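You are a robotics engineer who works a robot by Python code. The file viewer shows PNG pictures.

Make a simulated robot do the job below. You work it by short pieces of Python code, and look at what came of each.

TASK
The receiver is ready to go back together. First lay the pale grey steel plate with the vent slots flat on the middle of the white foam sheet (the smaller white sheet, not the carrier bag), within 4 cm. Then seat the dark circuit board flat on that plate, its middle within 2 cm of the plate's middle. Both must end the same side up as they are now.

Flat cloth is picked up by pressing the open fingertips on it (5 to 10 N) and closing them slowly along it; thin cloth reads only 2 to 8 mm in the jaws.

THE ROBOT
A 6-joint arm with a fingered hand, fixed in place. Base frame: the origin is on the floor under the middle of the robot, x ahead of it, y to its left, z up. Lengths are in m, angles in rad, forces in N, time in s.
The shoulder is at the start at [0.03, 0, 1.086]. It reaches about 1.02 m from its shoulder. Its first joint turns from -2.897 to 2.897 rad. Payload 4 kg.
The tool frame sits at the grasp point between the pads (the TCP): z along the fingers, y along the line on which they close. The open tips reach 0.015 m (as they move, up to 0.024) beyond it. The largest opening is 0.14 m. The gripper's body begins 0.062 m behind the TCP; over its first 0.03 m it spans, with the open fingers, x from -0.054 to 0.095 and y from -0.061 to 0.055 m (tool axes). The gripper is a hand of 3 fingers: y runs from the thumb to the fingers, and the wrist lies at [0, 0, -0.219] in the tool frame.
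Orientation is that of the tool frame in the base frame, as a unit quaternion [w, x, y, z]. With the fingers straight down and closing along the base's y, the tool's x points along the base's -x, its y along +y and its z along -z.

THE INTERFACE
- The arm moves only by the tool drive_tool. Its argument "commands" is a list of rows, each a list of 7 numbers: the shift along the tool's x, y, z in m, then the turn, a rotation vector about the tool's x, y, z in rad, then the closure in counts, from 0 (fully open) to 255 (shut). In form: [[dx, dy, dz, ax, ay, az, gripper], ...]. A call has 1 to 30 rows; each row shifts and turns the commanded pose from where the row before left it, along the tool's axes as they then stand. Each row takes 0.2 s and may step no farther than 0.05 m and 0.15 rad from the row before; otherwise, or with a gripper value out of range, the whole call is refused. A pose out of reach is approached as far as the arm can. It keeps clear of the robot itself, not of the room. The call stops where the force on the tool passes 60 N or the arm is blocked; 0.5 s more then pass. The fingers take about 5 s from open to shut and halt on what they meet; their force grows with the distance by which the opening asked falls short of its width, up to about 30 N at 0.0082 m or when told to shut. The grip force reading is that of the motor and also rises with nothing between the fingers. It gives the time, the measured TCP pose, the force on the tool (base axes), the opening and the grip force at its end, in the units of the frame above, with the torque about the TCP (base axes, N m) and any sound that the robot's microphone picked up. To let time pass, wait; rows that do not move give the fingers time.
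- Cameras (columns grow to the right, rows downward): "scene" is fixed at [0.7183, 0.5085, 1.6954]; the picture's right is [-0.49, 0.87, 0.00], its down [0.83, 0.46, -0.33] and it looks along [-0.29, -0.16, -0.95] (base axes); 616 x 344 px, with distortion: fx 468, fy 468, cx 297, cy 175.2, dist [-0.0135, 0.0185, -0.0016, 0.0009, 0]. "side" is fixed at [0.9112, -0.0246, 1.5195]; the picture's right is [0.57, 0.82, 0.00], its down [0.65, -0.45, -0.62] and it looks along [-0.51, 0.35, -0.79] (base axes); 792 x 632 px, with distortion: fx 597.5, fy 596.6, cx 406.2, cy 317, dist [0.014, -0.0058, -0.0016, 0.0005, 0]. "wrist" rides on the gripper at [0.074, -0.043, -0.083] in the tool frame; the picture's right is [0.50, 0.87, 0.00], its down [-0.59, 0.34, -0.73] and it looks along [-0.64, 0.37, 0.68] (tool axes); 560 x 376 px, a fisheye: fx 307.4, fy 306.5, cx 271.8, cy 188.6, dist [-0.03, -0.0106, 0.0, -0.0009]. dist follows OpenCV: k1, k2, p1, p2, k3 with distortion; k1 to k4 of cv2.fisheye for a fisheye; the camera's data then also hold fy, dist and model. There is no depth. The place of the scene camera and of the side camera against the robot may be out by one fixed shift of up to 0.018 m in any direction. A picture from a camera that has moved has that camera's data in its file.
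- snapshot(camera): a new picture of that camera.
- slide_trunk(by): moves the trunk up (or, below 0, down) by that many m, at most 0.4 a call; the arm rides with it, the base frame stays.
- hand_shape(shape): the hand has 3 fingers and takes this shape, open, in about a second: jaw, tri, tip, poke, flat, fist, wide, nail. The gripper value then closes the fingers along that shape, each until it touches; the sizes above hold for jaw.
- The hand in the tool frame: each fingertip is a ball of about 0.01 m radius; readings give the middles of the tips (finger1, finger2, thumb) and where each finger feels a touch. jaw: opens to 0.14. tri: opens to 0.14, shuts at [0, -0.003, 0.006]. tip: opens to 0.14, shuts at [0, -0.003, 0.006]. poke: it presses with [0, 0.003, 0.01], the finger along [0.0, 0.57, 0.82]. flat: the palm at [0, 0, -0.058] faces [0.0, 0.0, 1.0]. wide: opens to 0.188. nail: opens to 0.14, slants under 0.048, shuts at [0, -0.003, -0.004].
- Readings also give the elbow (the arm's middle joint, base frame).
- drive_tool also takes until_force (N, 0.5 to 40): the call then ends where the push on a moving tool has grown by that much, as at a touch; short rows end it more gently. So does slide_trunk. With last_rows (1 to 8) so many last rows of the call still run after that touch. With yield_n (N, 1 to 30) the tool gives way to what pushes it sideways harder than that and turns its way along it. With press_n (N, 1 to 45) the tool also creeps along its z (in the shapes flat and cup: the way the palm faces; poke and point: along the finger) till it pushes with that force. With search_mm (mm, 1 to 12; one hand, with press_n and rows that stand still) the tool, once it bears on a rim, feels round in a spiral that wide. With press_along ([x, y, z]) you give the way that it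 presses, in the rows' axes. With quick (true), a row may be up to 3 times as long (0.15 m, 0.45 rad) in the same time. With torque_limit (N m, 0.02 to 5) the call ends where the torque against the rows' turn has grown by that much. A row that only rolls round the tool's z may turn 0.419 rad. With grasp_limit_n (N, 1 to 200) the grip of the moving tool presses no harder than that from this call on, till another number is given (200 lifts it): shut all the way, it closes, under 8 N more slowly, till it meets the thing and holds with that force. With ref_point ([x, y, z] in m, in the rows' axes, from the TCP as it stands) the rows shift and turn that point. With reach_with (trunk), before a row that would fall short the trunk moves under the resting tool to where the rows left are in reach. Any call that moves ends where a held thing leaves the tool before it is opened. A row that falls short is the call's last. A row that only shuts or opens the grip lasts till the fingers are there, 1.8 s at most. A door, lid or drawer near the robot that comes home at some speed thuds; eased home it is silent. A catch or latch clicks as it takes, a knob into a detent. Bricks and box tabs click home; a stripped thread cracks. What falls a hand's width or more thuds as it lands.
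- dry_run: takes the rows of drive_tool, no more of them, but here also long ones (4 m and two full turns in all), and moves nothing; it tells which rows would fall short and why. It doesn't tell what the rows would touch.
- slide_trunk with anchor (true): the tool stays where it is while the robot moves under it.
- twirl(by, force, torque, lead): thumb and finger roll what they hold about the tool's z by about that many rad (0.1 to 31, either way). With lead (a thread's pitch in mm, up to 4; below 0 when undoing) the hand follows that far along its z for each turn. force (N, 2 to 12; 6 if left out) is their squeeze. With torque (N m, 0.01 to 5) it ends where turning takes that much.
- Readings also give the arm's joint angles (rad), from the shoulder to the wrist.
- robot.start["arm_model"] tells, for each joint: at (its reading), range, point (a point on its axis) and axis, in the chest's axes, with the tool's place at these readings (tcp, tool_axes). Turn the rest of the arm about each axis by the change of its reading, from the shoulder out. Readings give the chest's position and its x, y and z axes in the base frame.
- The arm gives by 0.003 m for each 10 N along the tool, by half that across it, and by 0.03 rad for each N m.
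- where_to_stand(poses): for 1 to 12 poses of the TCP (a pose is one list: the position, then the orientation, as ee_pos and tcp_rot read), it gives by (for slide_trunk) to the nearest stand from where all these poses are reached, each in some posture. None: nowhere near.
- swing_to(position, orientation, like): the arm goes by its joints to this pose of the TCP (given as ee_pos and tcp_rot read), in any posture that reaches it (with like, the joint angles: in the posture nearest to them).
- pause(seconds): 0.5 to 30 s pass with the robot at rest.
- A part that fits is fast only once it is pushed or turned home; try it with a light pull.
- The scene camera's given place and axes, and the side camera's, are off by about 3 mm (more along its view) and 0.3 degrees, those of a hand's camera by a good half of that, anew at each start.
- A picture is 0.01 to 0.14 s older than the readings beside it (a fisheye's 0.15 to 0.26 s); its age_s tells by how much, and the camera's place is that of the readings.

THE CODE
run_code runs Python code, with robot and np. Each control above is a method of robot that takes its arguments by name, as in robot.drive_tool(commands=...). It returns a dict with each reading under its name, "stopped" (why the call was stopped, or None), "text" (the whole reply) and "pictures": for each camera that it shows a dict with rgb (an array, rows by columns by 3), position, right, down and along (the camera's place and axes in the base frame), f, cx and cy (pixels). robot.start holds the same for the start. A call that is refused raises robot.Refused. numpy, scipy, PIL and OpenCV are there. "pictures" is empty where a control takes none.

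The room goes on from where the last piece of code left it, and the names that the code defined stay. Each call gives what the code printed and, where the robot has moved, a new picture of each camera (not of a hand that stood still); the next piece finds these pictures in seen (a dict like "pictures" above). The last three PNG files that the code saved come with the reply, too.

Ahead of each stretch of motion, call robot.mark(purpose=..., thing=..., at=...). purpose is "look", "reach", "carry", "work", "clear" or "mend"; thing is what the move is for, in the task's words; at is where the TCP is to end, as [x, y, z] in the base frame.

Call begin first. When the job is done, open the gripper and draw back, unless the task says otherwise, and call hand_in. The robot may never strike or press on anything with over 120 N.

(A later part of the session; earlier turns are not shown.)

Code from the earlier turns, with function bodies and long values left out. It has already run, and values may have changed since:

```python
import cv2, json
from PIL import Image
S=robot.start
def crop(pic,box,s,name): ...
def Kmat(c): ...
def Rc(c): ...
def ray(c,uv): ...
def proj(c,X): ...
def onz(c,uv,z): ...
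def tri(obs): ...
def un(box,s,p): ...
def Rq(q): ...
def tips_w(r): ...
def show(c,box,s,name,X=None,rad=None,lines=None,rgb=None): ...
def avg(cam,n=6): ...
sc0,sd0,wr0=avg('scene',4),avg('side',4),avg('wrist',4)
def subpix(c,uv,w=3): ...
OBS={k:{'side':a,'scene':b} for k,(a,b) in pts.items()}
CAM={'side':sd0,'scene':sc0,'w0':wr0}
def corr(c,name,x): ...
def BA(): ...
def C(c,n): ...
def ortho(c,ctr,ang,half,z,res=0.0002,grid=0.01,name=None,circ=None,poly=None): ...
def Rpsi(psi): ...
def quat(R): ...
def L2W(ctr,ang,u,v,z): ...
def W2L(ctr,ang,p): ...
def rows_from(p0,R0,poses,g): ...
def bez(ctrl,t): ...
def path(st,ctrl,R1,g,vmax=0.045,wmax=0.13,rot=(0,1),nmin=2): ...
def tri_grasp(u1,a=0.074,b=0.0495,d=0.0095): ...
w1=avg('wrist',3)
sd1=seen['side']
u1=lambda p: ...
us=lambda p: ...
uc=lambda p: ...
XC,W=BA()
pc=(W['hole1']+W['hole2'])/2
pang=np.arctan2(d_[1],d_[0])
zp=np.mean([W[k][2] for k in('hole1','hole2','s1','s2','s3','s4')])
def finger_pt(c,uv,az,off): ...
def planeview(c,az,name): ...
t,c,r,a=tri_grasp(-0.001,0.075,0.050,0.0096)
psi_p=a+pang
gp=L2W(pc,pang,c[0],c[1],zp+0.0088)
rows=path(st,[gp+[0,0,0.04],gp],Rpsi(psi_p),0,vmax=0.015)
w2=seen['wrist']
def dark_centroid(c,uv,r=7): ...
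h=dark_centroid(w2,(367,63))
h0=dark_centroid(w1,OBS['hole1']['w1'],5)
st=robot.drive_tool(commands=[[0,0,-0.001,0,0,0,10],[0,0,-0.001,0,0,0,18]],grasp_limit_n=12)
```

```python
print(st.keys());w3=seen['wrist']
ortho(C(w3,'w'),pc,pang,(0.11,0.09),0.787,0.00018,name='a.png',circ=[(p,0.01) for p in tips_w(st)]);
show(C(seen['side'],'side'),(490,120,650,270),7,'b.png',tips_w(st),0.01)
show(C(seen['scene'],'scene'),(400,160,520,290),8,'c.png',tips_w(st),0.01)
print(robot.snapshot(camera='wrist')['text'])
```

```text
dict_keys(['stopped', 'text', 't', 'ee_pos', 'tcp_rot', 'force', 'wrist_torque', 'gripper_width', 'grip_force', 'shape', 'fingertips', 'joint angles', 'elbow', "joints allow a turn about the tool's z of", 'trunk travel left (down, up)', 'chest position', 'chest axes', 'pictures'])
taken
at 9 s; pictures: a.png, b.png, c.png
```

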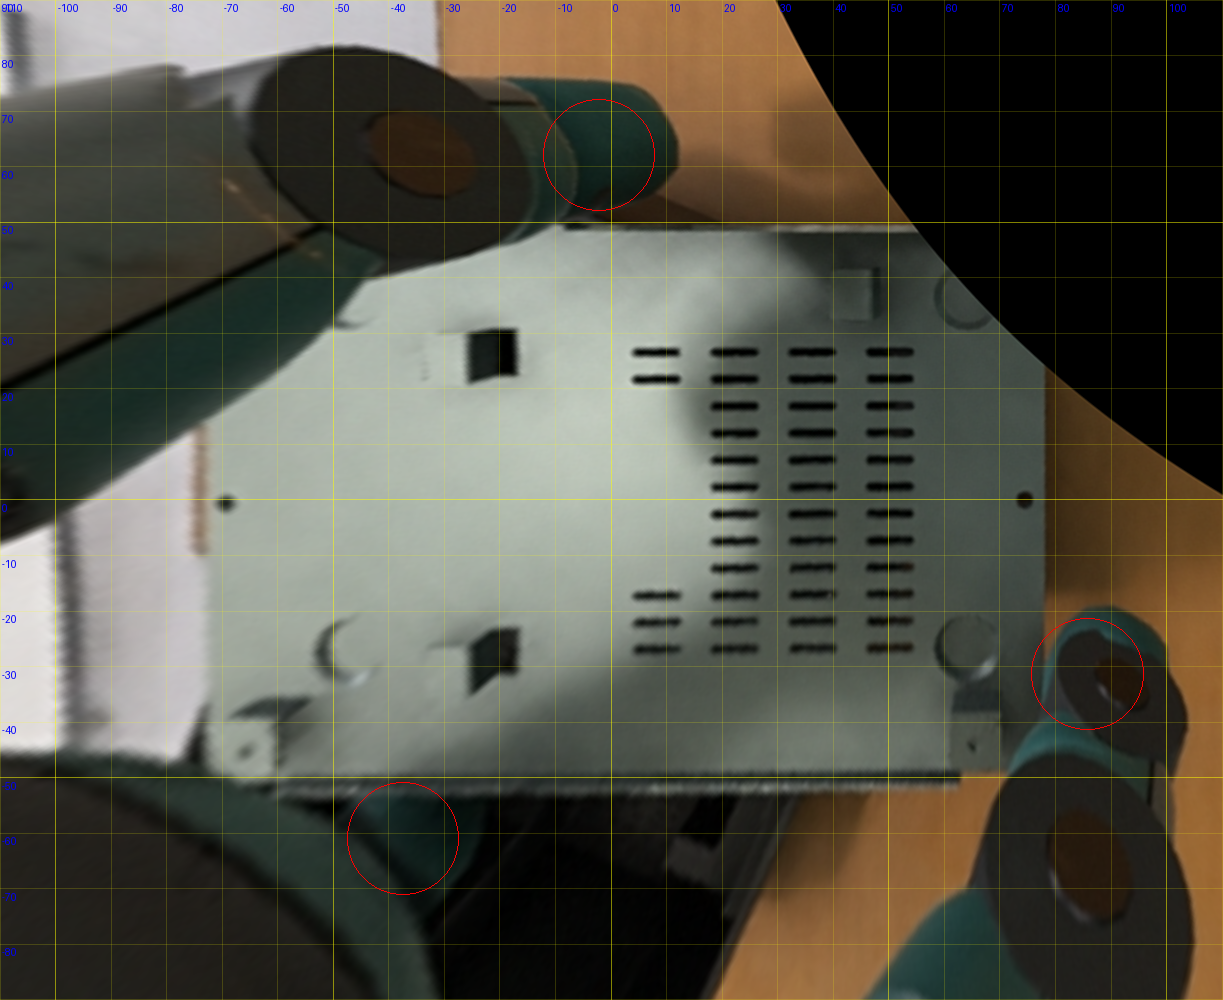

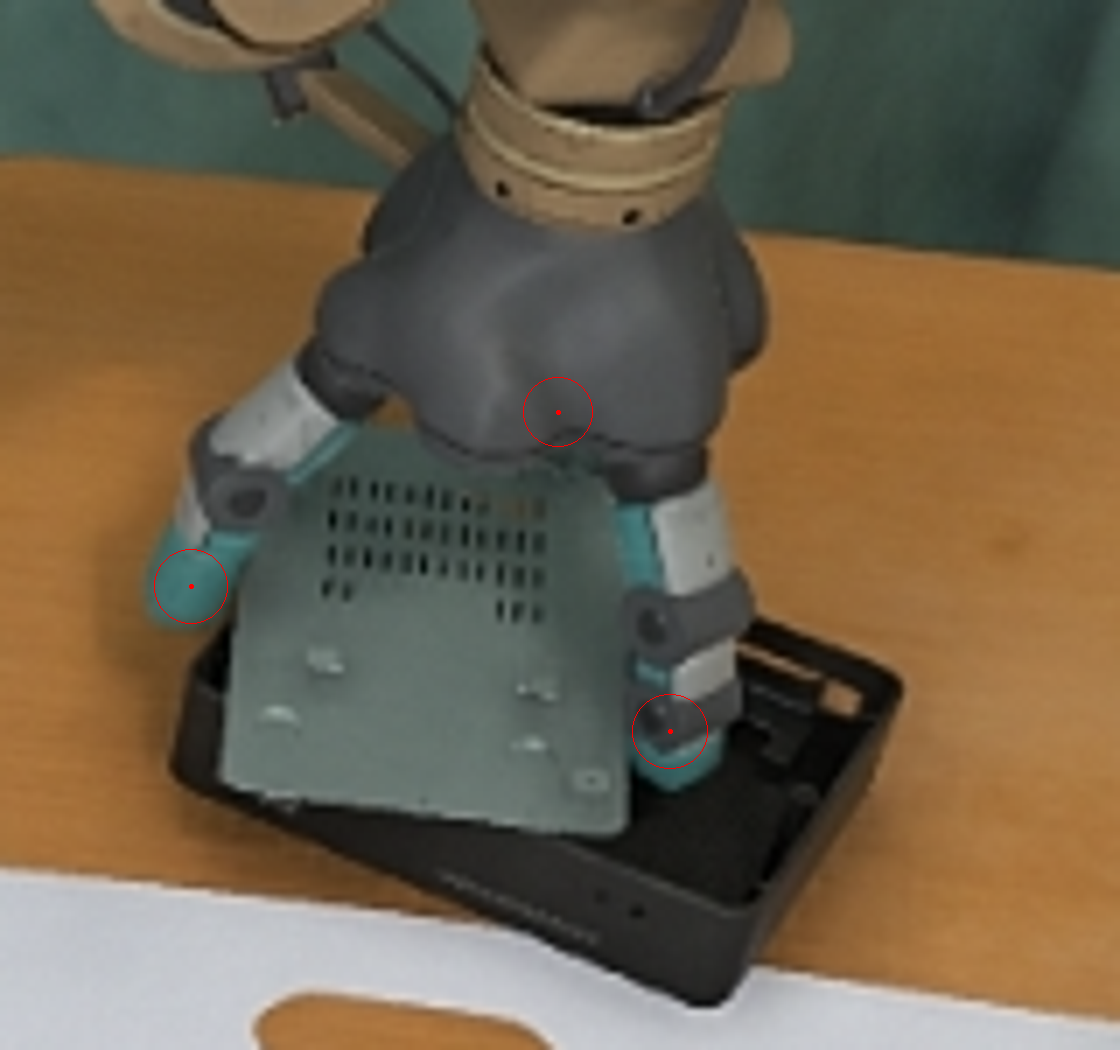

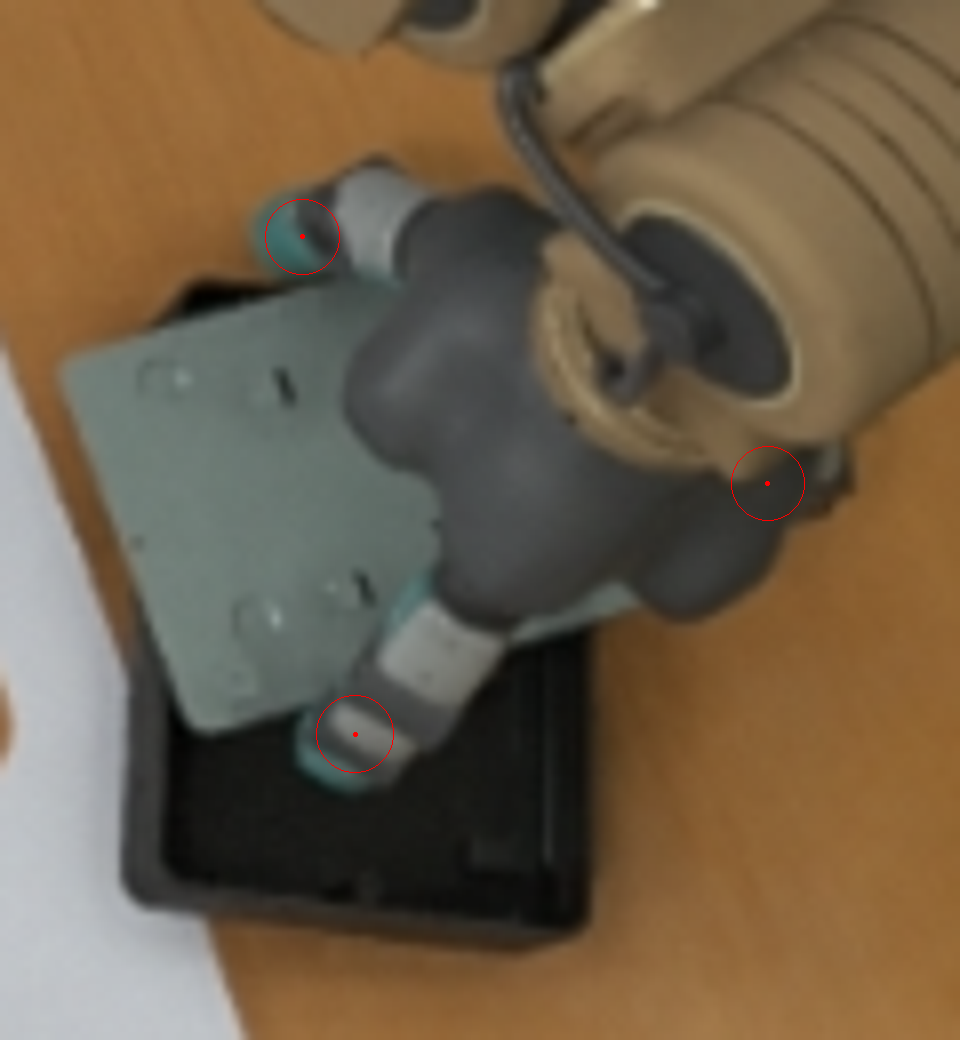

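```python
st=robot.drive_tool(commands=[[0,0,0,0,0,0,50],[0,0,0,0,0,0,50]],grasp_limit_n=12);print(st['text'])
print(W2L(pc,pang,tips_w(st)),tips_w(st)[:,2])
w3=robot.snapshot(camera='wrist')['pictures']['wrist']
ortho(C(w3,'w'),pc,pang,(0.11,0.09),0.787,0.00018,name='a.png',circ=[(p,0.01) for p in tips_w(st)]);
```

```text
t: 9.7
ee_pos: [0.3754, 0.6696, 0.7935]
tcp_rot: [0.001, 0.272, 0.962, 0.003]
force: [1.0, -0.4, -0.5]
mean force: [-0.28, -0.14, 0.39]
wrist_torque: [0.0, 0.01, -0.03]
gripper_width: 0.1277
grip_force: 12.1
shape: jaw
fingertips: [[0.0552, 0.0309, 0.0085], [-0.0575, 0.033, 0.0077], [0.0003, -0.0682, 0.008]]
touch: [[0.0465, 0.0278, 0.0087], [-0.0534, 0.0247, 0.0074], [-0.003, -0.0619, 0.0076]]
joint angles: [-1.094, 1.335, 0.0, 2.054, 0.0, 1.564, 0.075]
elbow: [0.1916, 0.3158, 1.1664]
joints allow a turn about the tool's z of: [2.793, -2.967]
trunk travel left (down, up): [-0.085, 0.505]
chest position: [0.0, 0.0018, 1.0853]
chest axes: [[1.0, 0.0, -0.0002], [0.0, 1.0, -0.0004], [0.0002, 0.0004, 1.0]]
[[ 0.0767 -0.0279]
 [-0.0324 -0.0564]
 [ 0.0001  0.0556]] [0.7852 0.786  0.7851]
at 10 s; pictures: scene, wrist, side, a.png
```

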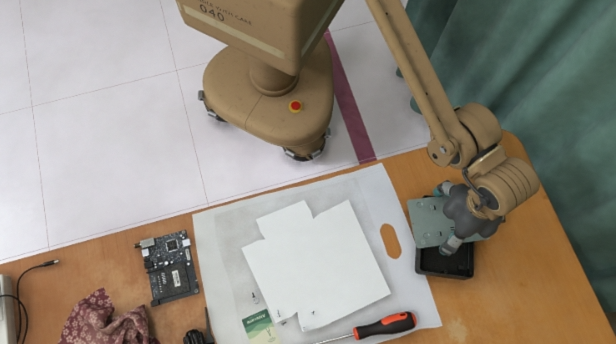

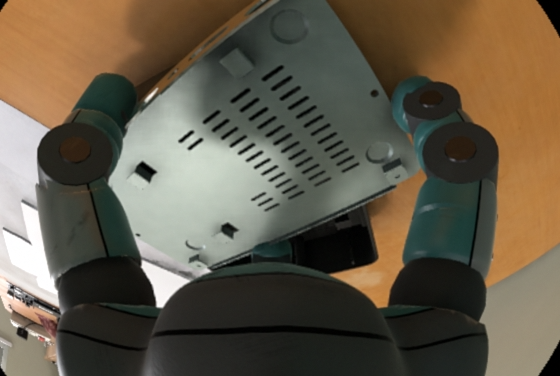

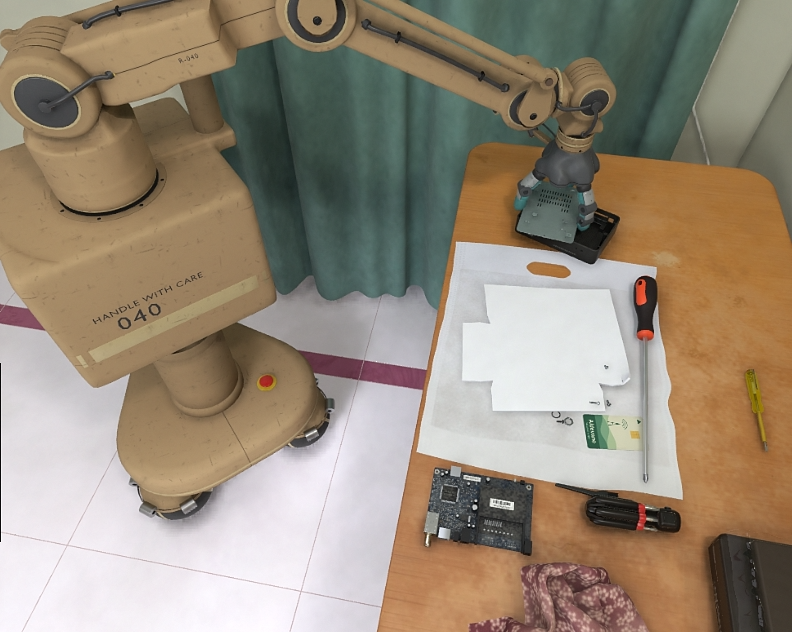

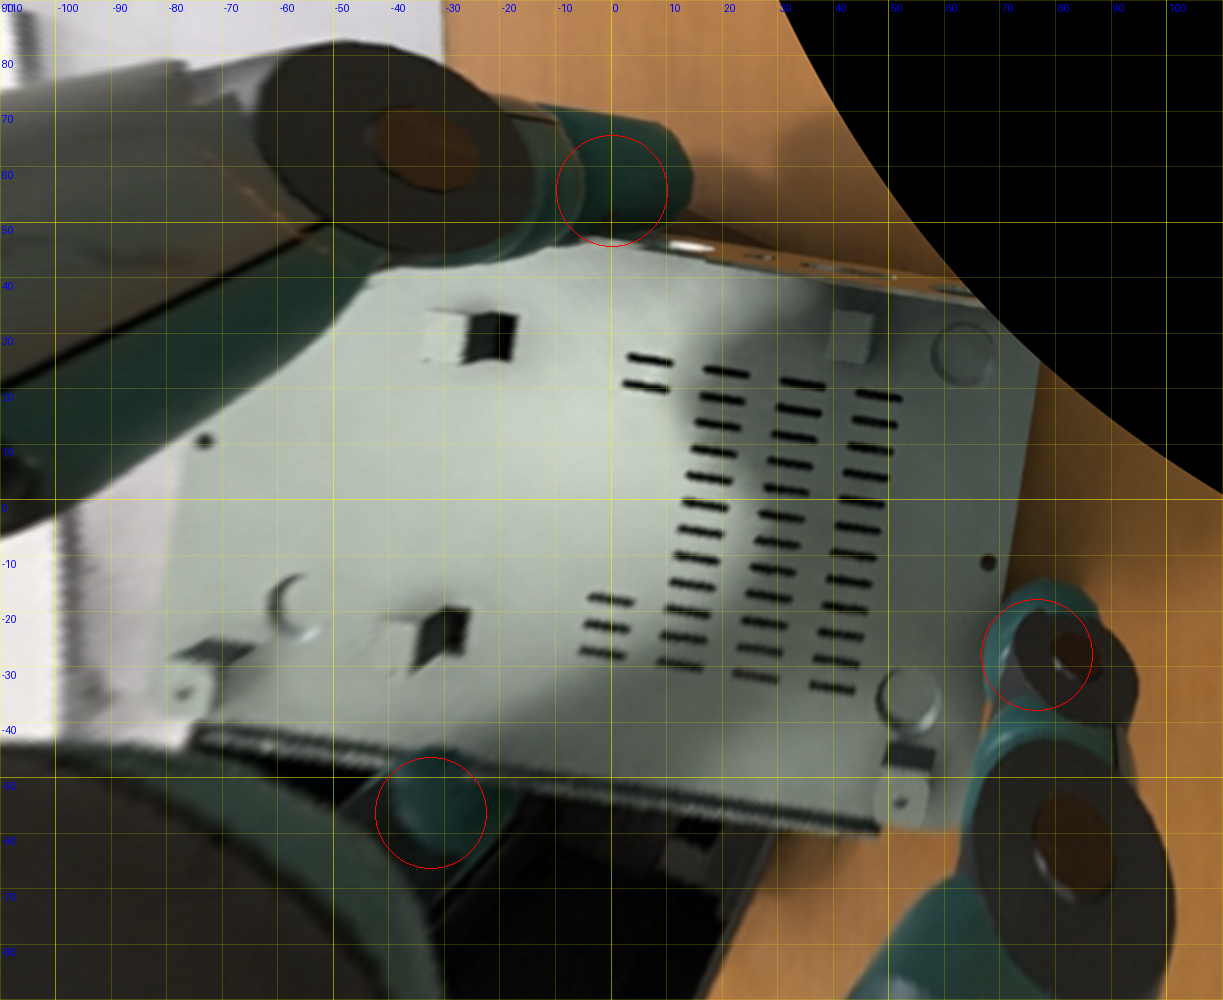

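```python
F=np.array([W['f%d'%i][:2] for i in range(1,11)]);m=cv2.moments((F*1000).astype(np.float32));fc1=np.array([m['m10'],m['m01']])/m['m00']/1000
mr=cv2.minAreaRect((F*1000).astype(np.float32));fc=(fc1+np.array(mr[0])/1000)/2;print(fc1,mr,fc)
# plate in the hand
h1=L2W(pc,pang,0.068,-0.0113,0.787);h2=L2W(pc,pang,-0.073,0.0106,0.787)
pc_h=(h1+h2)/2;pang_h=np.arctan2(*(h1-h2)[1::-1])
def psi_of(st): y=Rq(st['tcp_rot'])[:,1];return np.arctan2(y[1],y[0])
off=W2L(pc_h,pang_h,np.array(st['ee_pos']));dpsi=psi_of(st)-pang_h
fang=np.radians(52);place=L2W(fc,fang,off[0],off[1],0.772);psi_pl=fang+dpsi;print(off,place,np.degrees(psi_pl))
robot.mark(purpose='carry',thing='pale grey steel plate',at=[float(a) for a in place])
st=robot.drive_tool(commands=[[0,0,-d,0,0,0,50] for d in(0.003,0.005,0.007,0.007)]);print(st['text'])
```

```text
[0.5838 0.4509] ((583.4293212890625, 444.2749328613281), (246.0688018798828, 245.10491943359375), 51.24494934082031) [0.5836 0.4476]
[ 0.0196 -0.0075] [0.6016 0.4585 0.772 ] -15.635316010809131
t: 11.6
ee_pos: [0.3749, 0.6682, 0.8161]
tcp_rot: [0.001, 0.272, 0.962, 0.003]
force: [-1.1, -0.6, -0.4]
wrist_torque: [0.04, 0.0, -0.01]
gripper_width: 0.1245
grip_force: 12.1
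shape: jaw
fingertips: [[0.0539, 0.032, 0.008], [-0.0575, 0.033, 0.0077], [-0.0001, -0.0691, 0.0071]]
touch: [[0.0471, 0.0279, 0.0079], [-0.0533, 0.0264, 0.0082], [-0.0031, -0.0623, 0.0069]]
joint angles: [-1.094, 1.29, 0.0, 2.035, 0.0, 1.564, 0.077]
elbow: [0.1905, 0.3101, 1.1848]
joints allow a turn about the tool's z of: [2.793, -2.967]
trunk travel left (down, up): [-0.085, 0.505]
chest position: [0.0, 0.0017, 1.0853]
chest axes: [[1.0, 0.0, -0.0002], [0.0, 1.0, -0.0004], [0.0002, 0.0004, 1.0]]
at 12 s; pictures: scene, wrist, side
```

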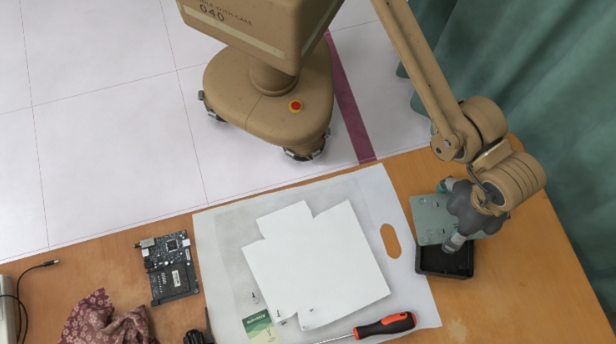

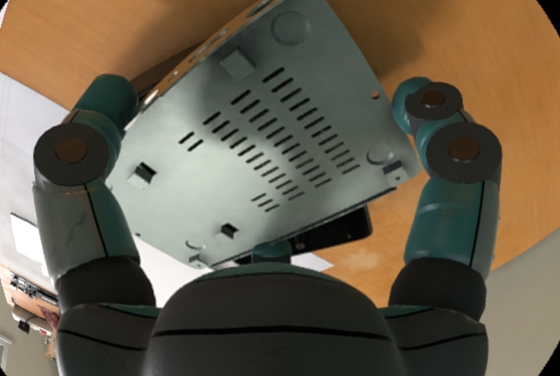

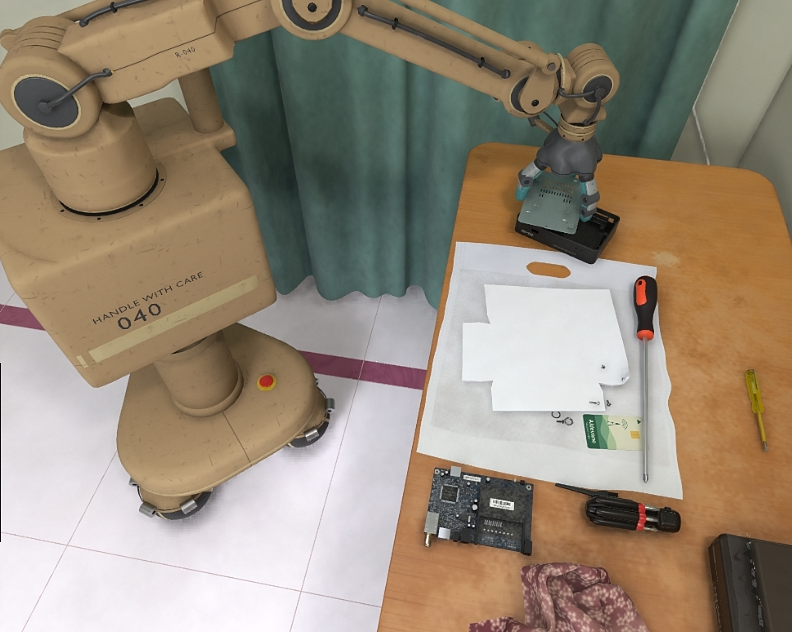

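```python
Rp=Rpsi(psi_pl);tp=place+np.array(st['fingertips'])@Rp.T;to=place+np.array(S['fingertips'])@Rp.T
rect=lambda c,a,hu,hv,z=0:[L2W(c,a,i*hu,j*hv,z) for i,j in[(1,1),(1,-1),(-1,-1),(-1,1),(1,1)]]
ortho(C(sd0,'side'),np.r_[fc,0],fang,(0.17,0.17),0.753,0.00033,grid=0.02,name='a.png',circ=[(p,0.01) for p in list(tp)+list(to)],poly=[rect(fc,fang,0.075,0.05)]);
show(robot.snapshot(camera='wrist')['pictures']['wrist'],(90,0,440,280),4,'b.png')
```

```text
at 14 s; pictures: a.png, b.png
```

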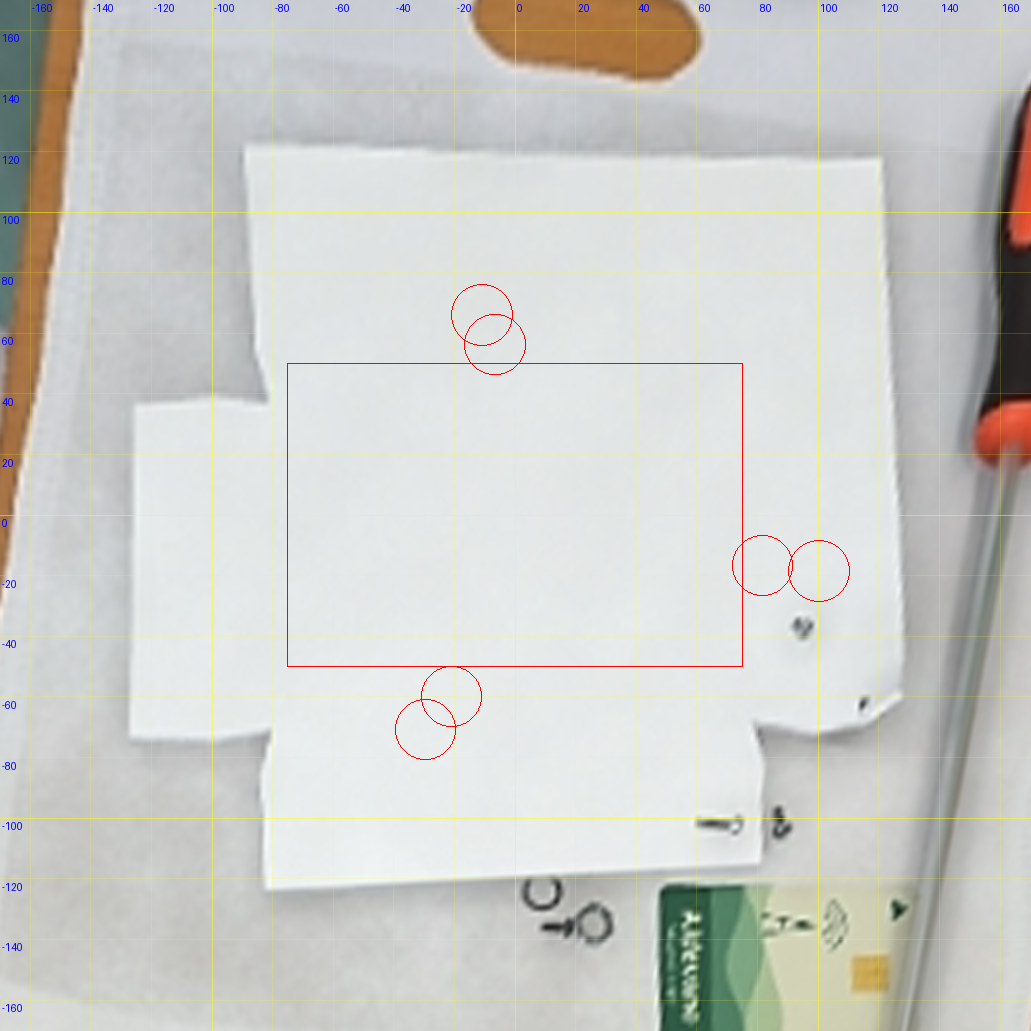

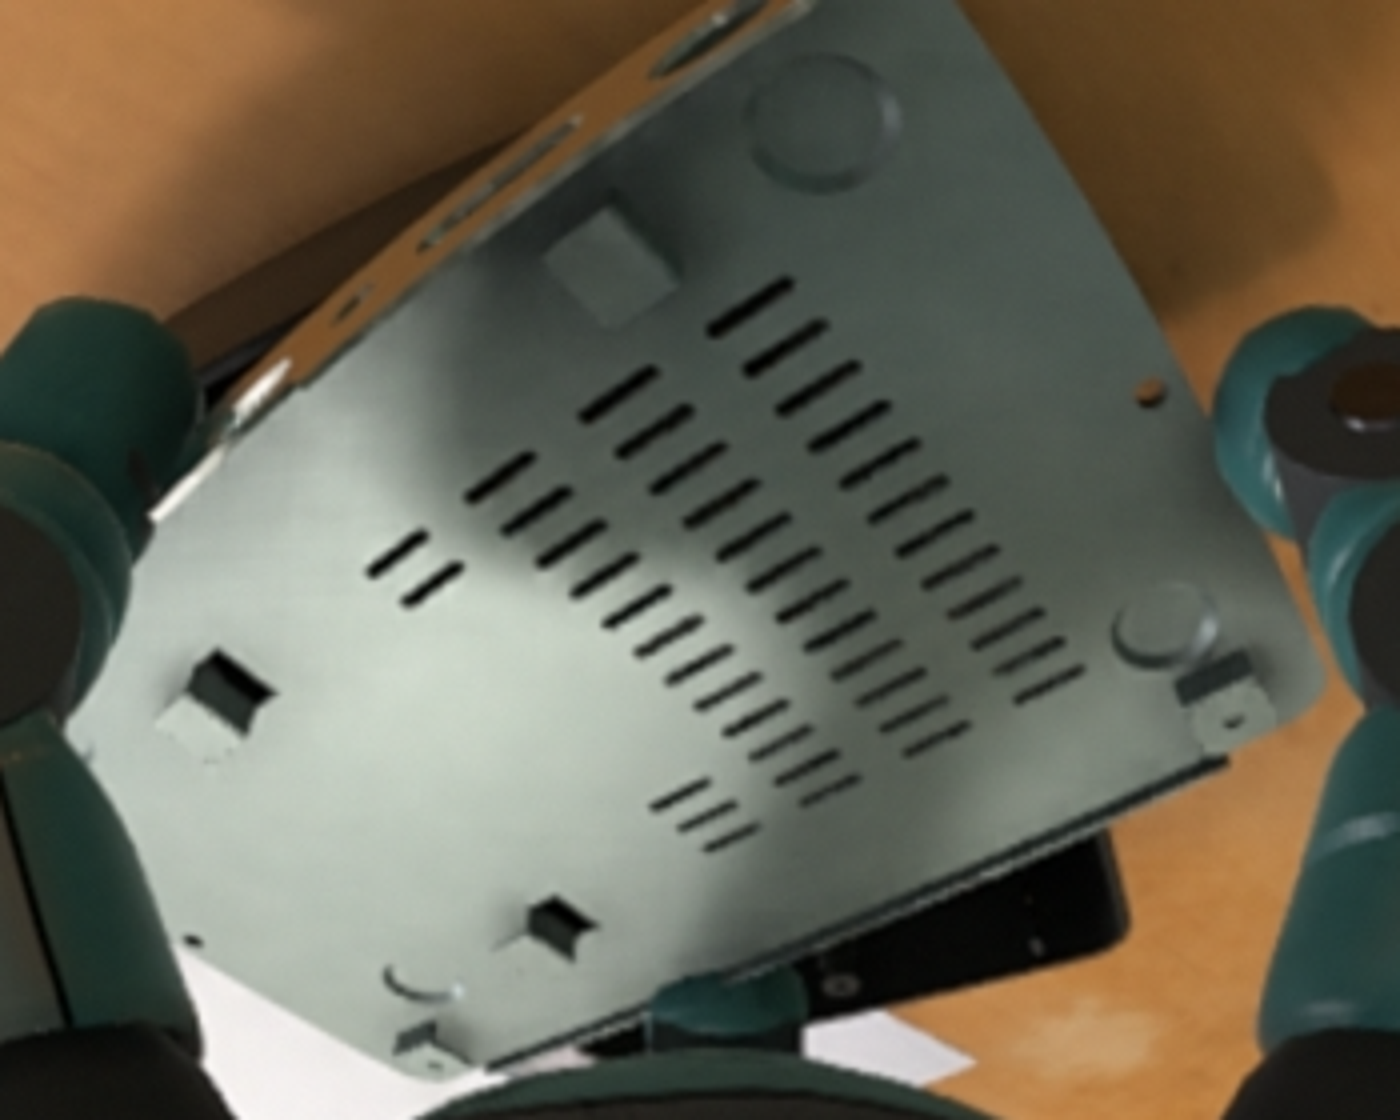

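```python
p0=np.array(st['ee_pos']);hv=np.r_[place[:2],0.787]
rows=path(st,[p0+[0.02,-0.02,0.04],hv+[-0.02,0.02,0.07],hv],Rpsi(psi_pl),50,vmax=0.03,wmax=0.13,rot=(0.04,0.93));print(len(rows))
st=robot.drive_tool(commands=rows);print(st['text'])
if st['stopped'] is None and 'touch' in st and all(x is not None and len(x)==3 for x in st['touch']):
    rows=path(st,[np.r_[place[:2],0.766]],Rpsi(psi_pl),50,vmax=0.0025)
    st=robot.drive_tool(commands=rows,until_force=2);print(st['text'])
print(tips_w(st))
```

```text
14
t: 17.1
ee_pos: [0.5988, 0.4589, 0.7876]
tcp_rot: [0.0, 0.796, 0.605, 0.0]
force: [0.1, 0.5, -2.2]
wrist_torque: [-0.02, -0.02, 0.01]
gripper_width: 0.1256
grip_force: 12.2
shape: jaw
fingertips: [[0.056, 0.0322, 0.0073], [-0.0575, 0.033, 0.0077], [0.0001, -0.0683, 0.0075]]
touch: [[0.047, 0.0274, 0.0092], [-0.0533, 0.0258, 0.0081], [-0.0031, -0.0612, 0.0077]]
joint angles: [-0.679, 1.281, 0.0, 2.142, 0.0, 1.573, 0.949]
elbow: [0.3035, 0.2174, 1.1849]
joints allow a turn about the tool's z of: [1.92, -3.84]
trunk travel left (down, up): [-0.085, 0.505]
chest position: [0.0002, 0.0017, 1.0853]
chest axes: [[1.0, 0.0, -0.0004], [0.0, 1.0, -0.0004], [0.0004, 0.0004, 1.0]]
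t: 19.4
ee_pos: [0.602, 0.4591, 0.772]
tcp_rot: [0.0, 0.799, 0.602, 0.0]
force: [0.0, 0.2, 0.3]
wrist_torque: [0.04, -0.06, 0.03]
gripper_width: 0.1185
grip_force: 11.3
shape: jaw
fingertips: [[0.0529, 0.0312, 0.0073], [-0.0564, 0.0329, 0.0068], [-0.0001, -0.0684, 0.0067]]
touch: [[0.0449, 0.0272, 0.0069], [-0.0541, 0.0261, 0.007], [-0.0029, -0.0613, 0.006]]
joint angles: [-0.675, 1.318, 0.0, 2.152, 0.0, 1.571, 0.955]
elbow: [0.3068, 0.2232, 1.1775]
joints allow a turn about the tool's z of: [1.92, -3.84]
trunk travel left (down, up): [-0.085, 0.505]
chest position: [0.0002, 0.0016, 1.0853]
chest axes: [[1.0, 0.0, -0.0003], [0.0, 1.0, -0.0003], [0.0003, 0.0003, 1.0]]
stopped in row 9: the force on the tool changed by as much as was asked; the commanded pose now lies on the row's line, as far along as the tool got
[[0.6466 0.5013 0.7647]
 [0.6181 0.3958 0.7652]
 [0.5362 0.4779 0.7653]]
at 20 s; pictures: scene, wrist, side
```

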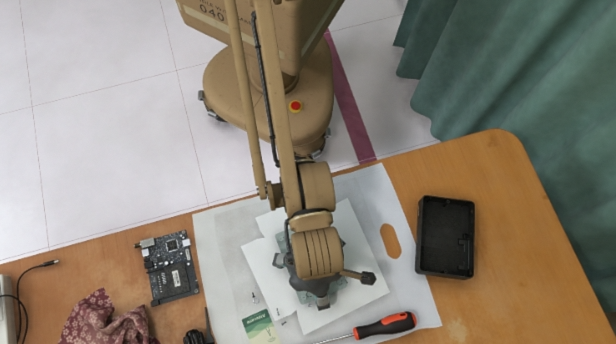

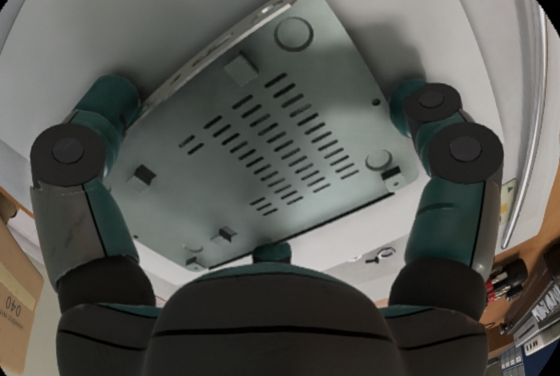

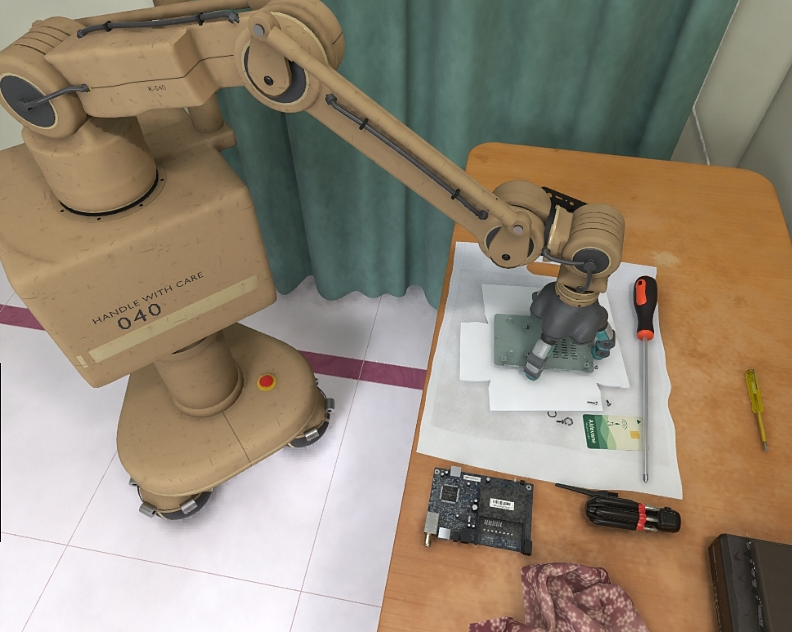

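```python
robot.mark(purpose='clear',thing='pale grey steel plate',at=[0.602,0.459,0.82])
st=robot.drive_tool(commands=[[0,0,-0.0005,0,0,0,30],[0,0,-0.0005,0,0,0,20],[0,0,0,0,0,0,10],[0,0,0,0,0,0,4]]);print(st['text'])
if not st.get('touch') or not any(st['touch']):
    st=robot.drive_tool(commands=[[0,0,-d,0,0,0,g] for d,g in((0.004,4),(0.01,2),(0.015,0),(0.012,0),(0.007,0))]);print(st['text'])
```

```text
t: 21.8
ee_pos: [0.6022, 0.4579, 0.7726]
tcp_rot: [0.0, 0.799, 0.601, -0.002]
force: [-0.3, 0.0, -0.4]
mean force: [-0.24, 0.26, 0.2]
wrist_torque: [0.02, -0.01, 0.0]
gripper_width: 0.1366
grip_force: 0.1
shape: jaw
fingertips: [[0.0694, 0.0397, 0.0045], [-0.0692, 0.0403, 0.0051], [-0.0002, -0.0786, 0.0048]]
joint angles: [-0.675, 1.316, 0.0, 2.152, 0.0, 1.574, 0.955]
elbow: [0.3068, 0.2232, 1.1775]
joints allow a turn about the tool's z of: [1.92, -3.84]
trunk travel left (down, up): [-0.085, 0.505]
chest position: [0.0001, 0.0016, 1.0853]
chest axes: [[1.0, 0.0, -0.0003], [0.0, 1.0, -0.0003], [0.0003, 0.0003, 1.0]]
t: 23.3
ee_pos: [0.6026, 0.4579, 0.8214]
tcp_rot: [0.0, 0.799, 0.601, -0.002]
force: [0.5, -0.3, 0.2]
wrist_torque: [-0.04, 0.0, 0.02]
gripper_width: 0.1388
grip_force: 0.0
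shape: jaw
fingertips: [[0.0708, 0.04, 0.0053], [-0.0705, 0.0406, 0.0047], [0.0005, -0.0806, 0.0052]]
joint angles: [-0.674, 1.225, 0.0, 2.094, 0.0, 1.574, 0.953]
elbow: [0.2986, 0.2129, 1.2122]
joints allow a turn about the tool's z of: [1.92, -3.84]
trunk travel left (down, up): [-0.085, 0.505]
chest position: [0.0002, 0.0017, 1.0853]
chest axes: [[1.0, 0.0, -0.0004], [0.0, 1.0, -0.0004], [0.0004, 0.0004, 1.0]]
at 23 s; pictures: scene, wrist, side
```

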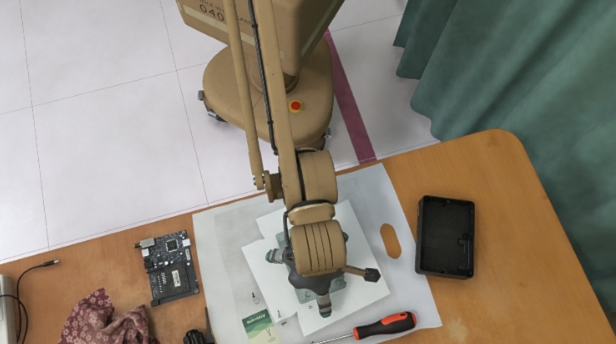

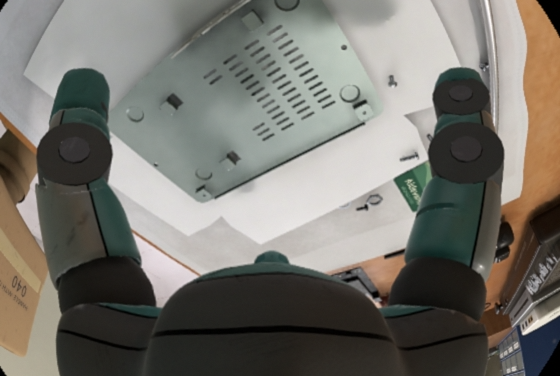

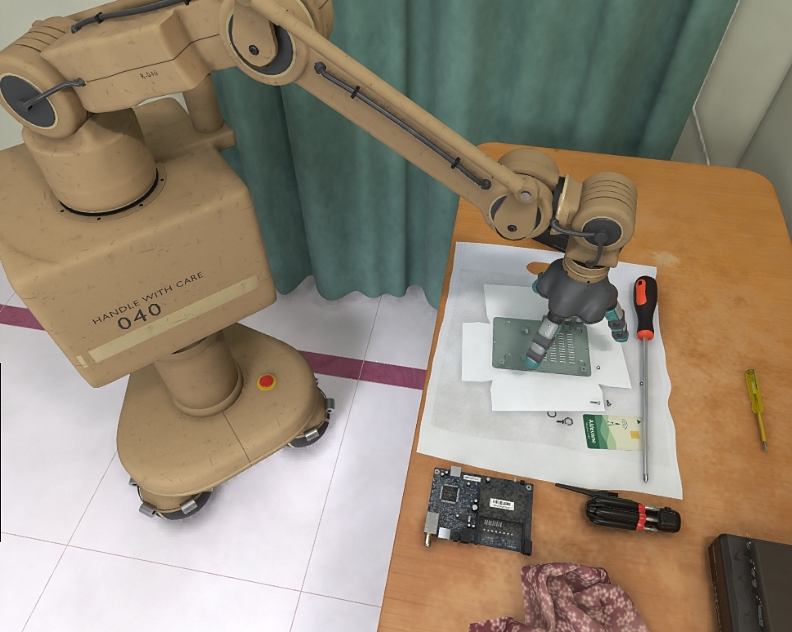

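```python
w4=avg('wrist',2);sd4=seen['side'];st4=st
ortho(C(w4,'w'),np.r_[fc,0],fang,(0.14,0.14),0.756,0.00025,name='a.png',poly=[rect(fc,fang,0.075,0.05)]);
bd=W['b_h2']-W['b_h1'];bang=np.arctan2(bd[1],bd[0]);bc=L2W((W['b_h1']+W['b_h2'])/2,bang,0.001,-0.0405,0.753);print(bc,np.degrees(bang))
ortho(C(sd0,'side'),bc,bang,(0.09,0.075),0.753,0.00015,name='b.png');
ortho(C(sc0,'scene'),bc,bang,(0.09,0.075),0.753,0.00015,name='c.png');
for n in('side','scene','w0'): print(n,W2L(bc,bang,C(CAM[n],n)['position']),C(CAM[n],n)['position'][2]-0.753)
```

```text
[0.7321 0.1995 0.753 ] 44.8291647566984
side [-0.0414 -0.2975] 0.7729557710385061
scene [0.1995 0.2144] 0.9534145972723481
w0 [-0.3744  0.0786] 0.3027282033249027
at 23 s; pictures: a.png, b.png, c.png
```

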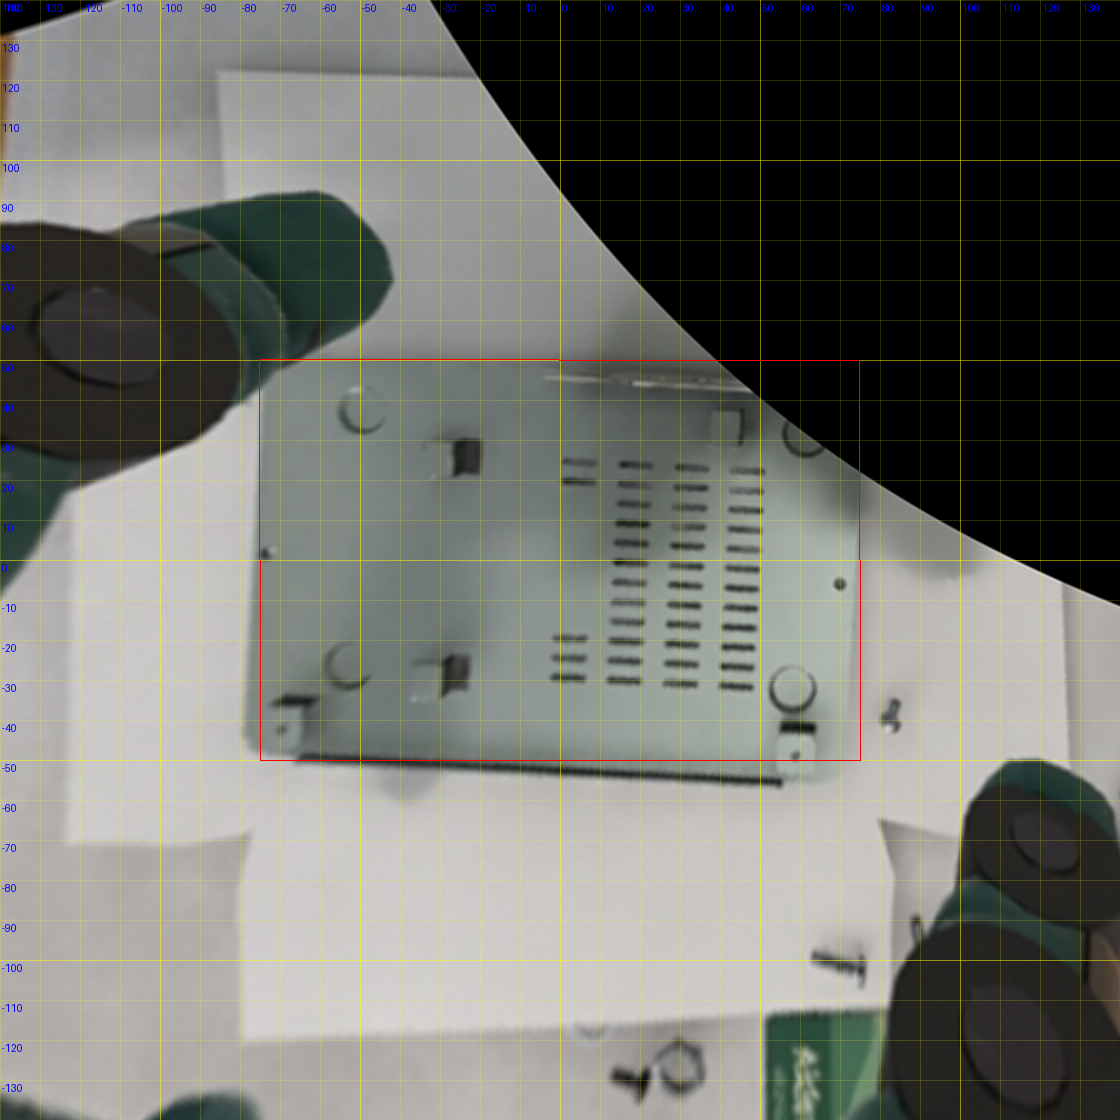

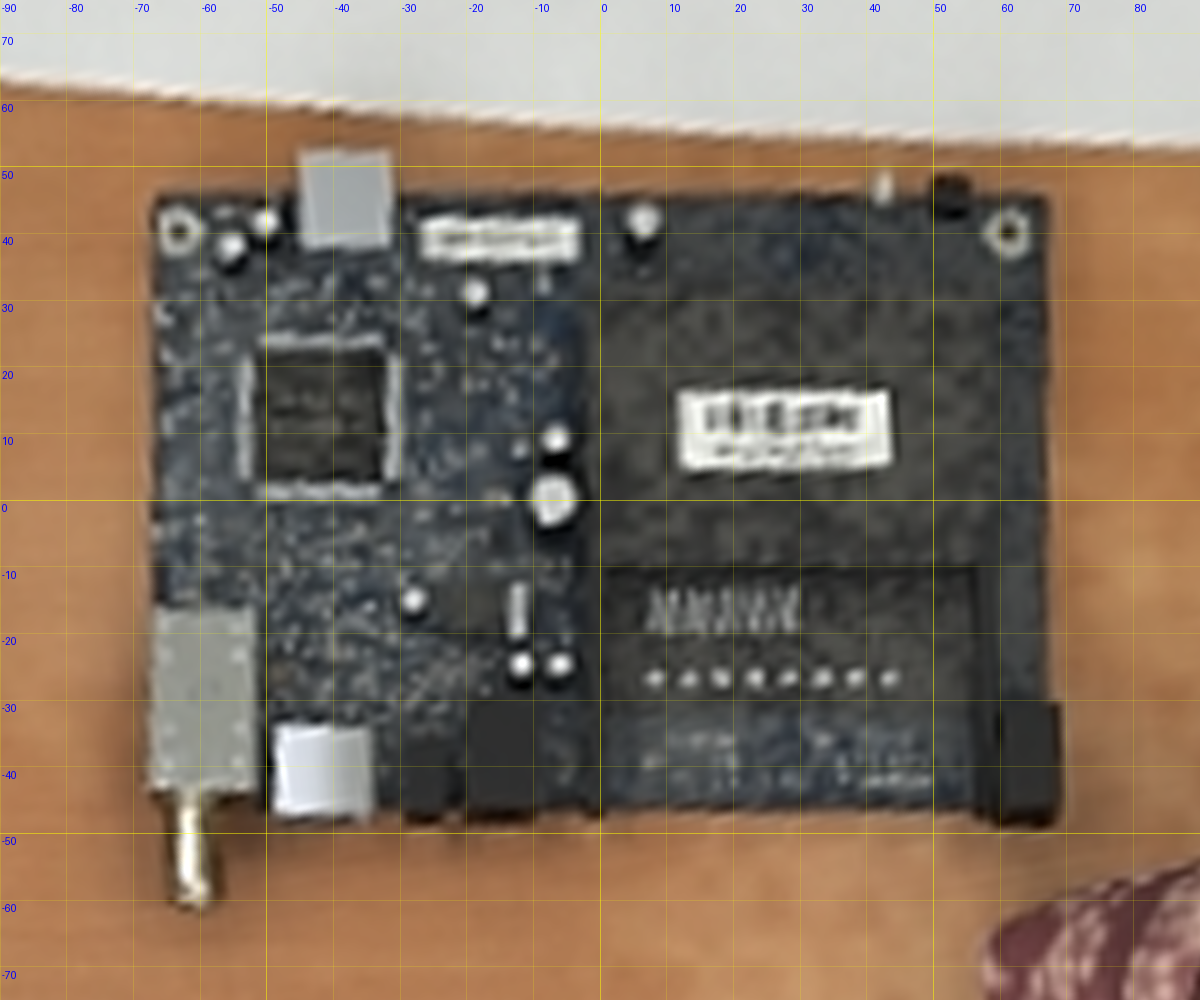

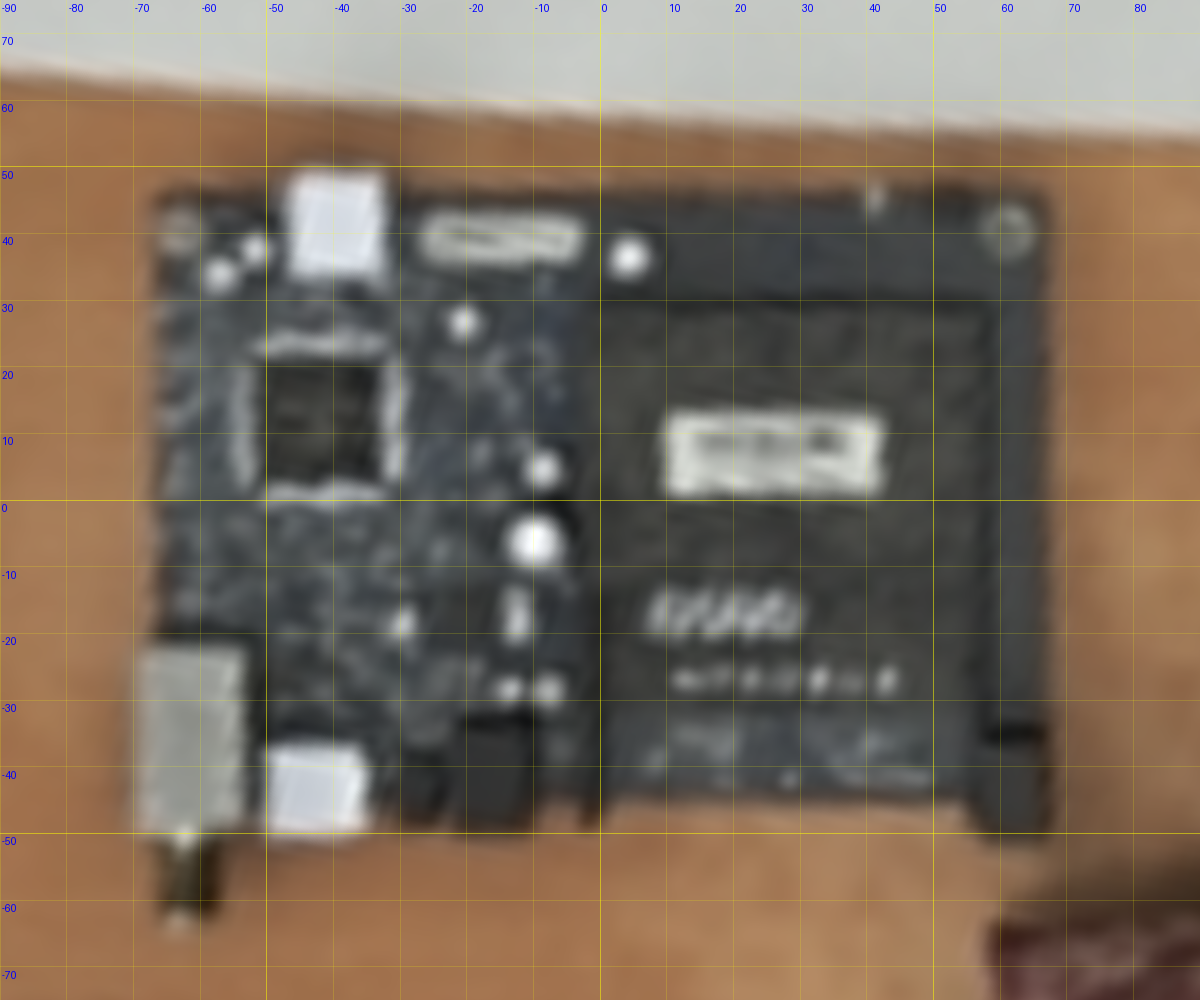

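```python
c0=L2W(fc,fang,0.08,-0.07,0)
ims=[ortho(C(c,n),c0,fang,(0.07,0.07),0.755,0.0003) for c,n in((sc0,'scene'),(sd0,'side'),(w1,'w'),(sd1,'side'),(sd4,'side'),(w4,'w'))]
Image.fromarray(np.vstack([np.hstack(ims[:3]),np.hstack(ims[3:])])).save('a.png')
```

```text
at 23 s; pictures: a.png
```

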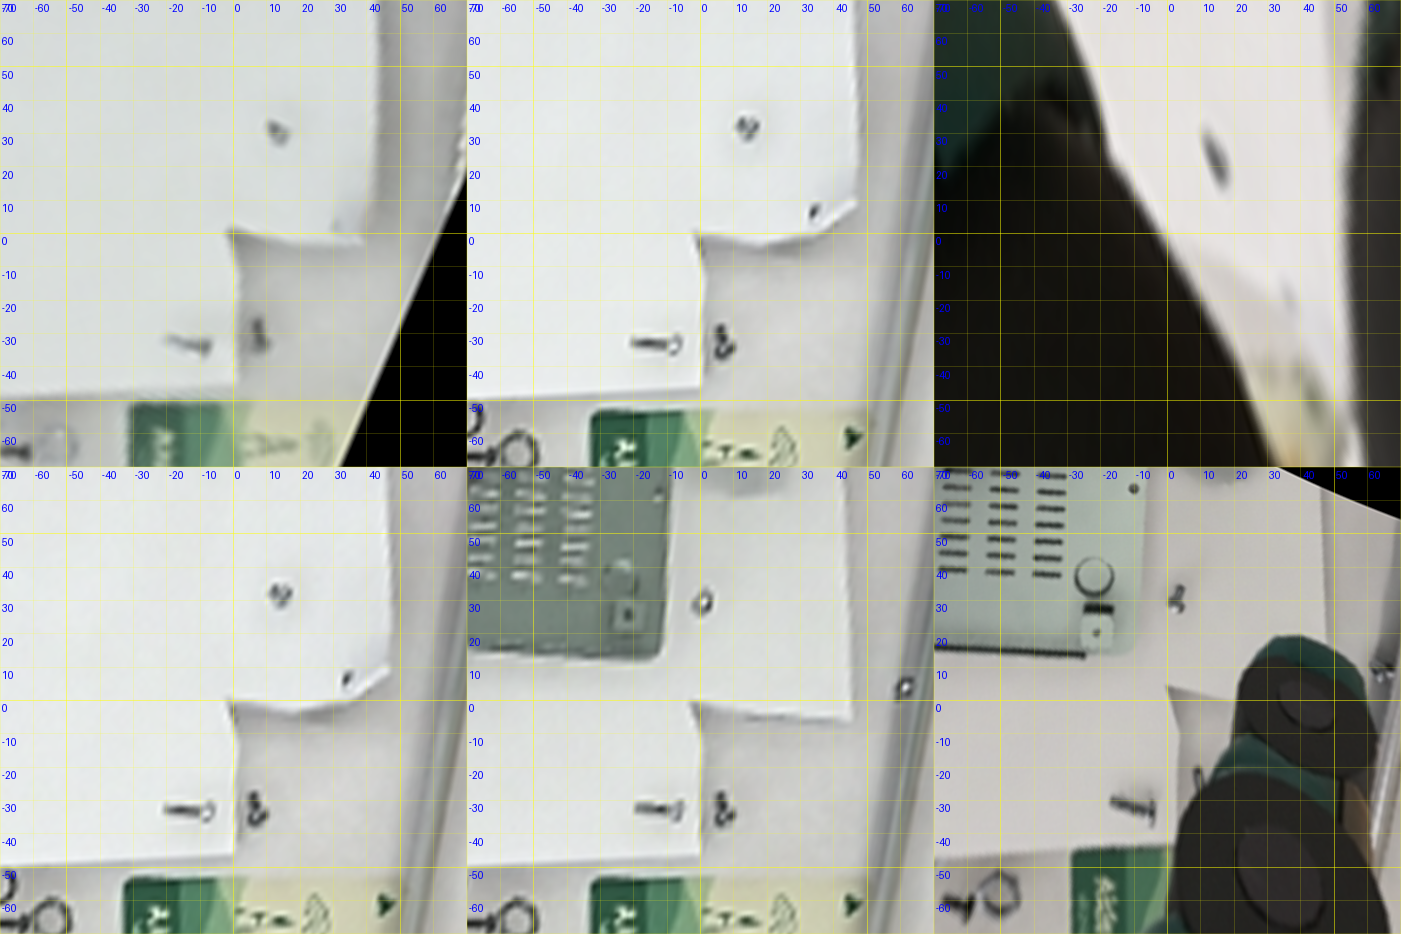

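```python
gb=L2W(bc,bang,0.019,0.009,0.772);hv=np.r_[gb[:2],0.825]
robot.mark(purpose='reach',thing='dark circuit board',at=[float(a) for a in gb])
p0=np.array(st['ee_pos'])
rows=path(st,[p0+[0.02,-0.03,0.025],hv+[-0.02,0.03,0.025],hv],Rpsi(bang),0,vmax=0.035,wmax=0.12)
for i,r_ in enumerate(rows): r_[6]=float(min(130,round(130*(i+1)/(len(rows)-1))))
print(len(rows));st=robot.drive_tool(commands=rows);print(st['text'])
w5=avg('wrist',3);st5=st
ortho(C(w5,'w'),bc,bang,(0.09,0.075),0.753,0.00015,name='a.png',circ=[(p,0.0095) for p in tips_w(st)]);
```

```text
12
t: 26.1
ee_pos: [0.7403, 0.2207, 0.8231]
tcp_rot: [0.0, 0.383, 0.924, 0.0]
force: [0.0, 0.7, 0.3]
wrist_torque: [0.01, -0.01, 0.02]
gripper_width: 0.0692
grip_force: 0.0
shape: jaw
fingertips: [[0.039, 0.0218, 0.0053], [-0.0396, 0.0228, 0.005], [0.0, -0.0435, 0.0051]]
joint angles: [-0.3, 1.253, 0.0, 2.054, 0.003, 1.569, -0.485]
elbow: [0.3589, 0.1024, 1.1995]
joints allow a turn about the tool's z of: [3.491, -2.443]
trunk travel left (down, up): [-0.085, 0.505]
chest position: [0.0001, 0.0015, 1.0853]
chest axes: [[1.0, 0.0, -0.0002], [0.0, 1.0, -0.0002], [0.0002, 0.0002, 1.0]]
at 26 s; pictures: scene, wrist, side, a.png
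```

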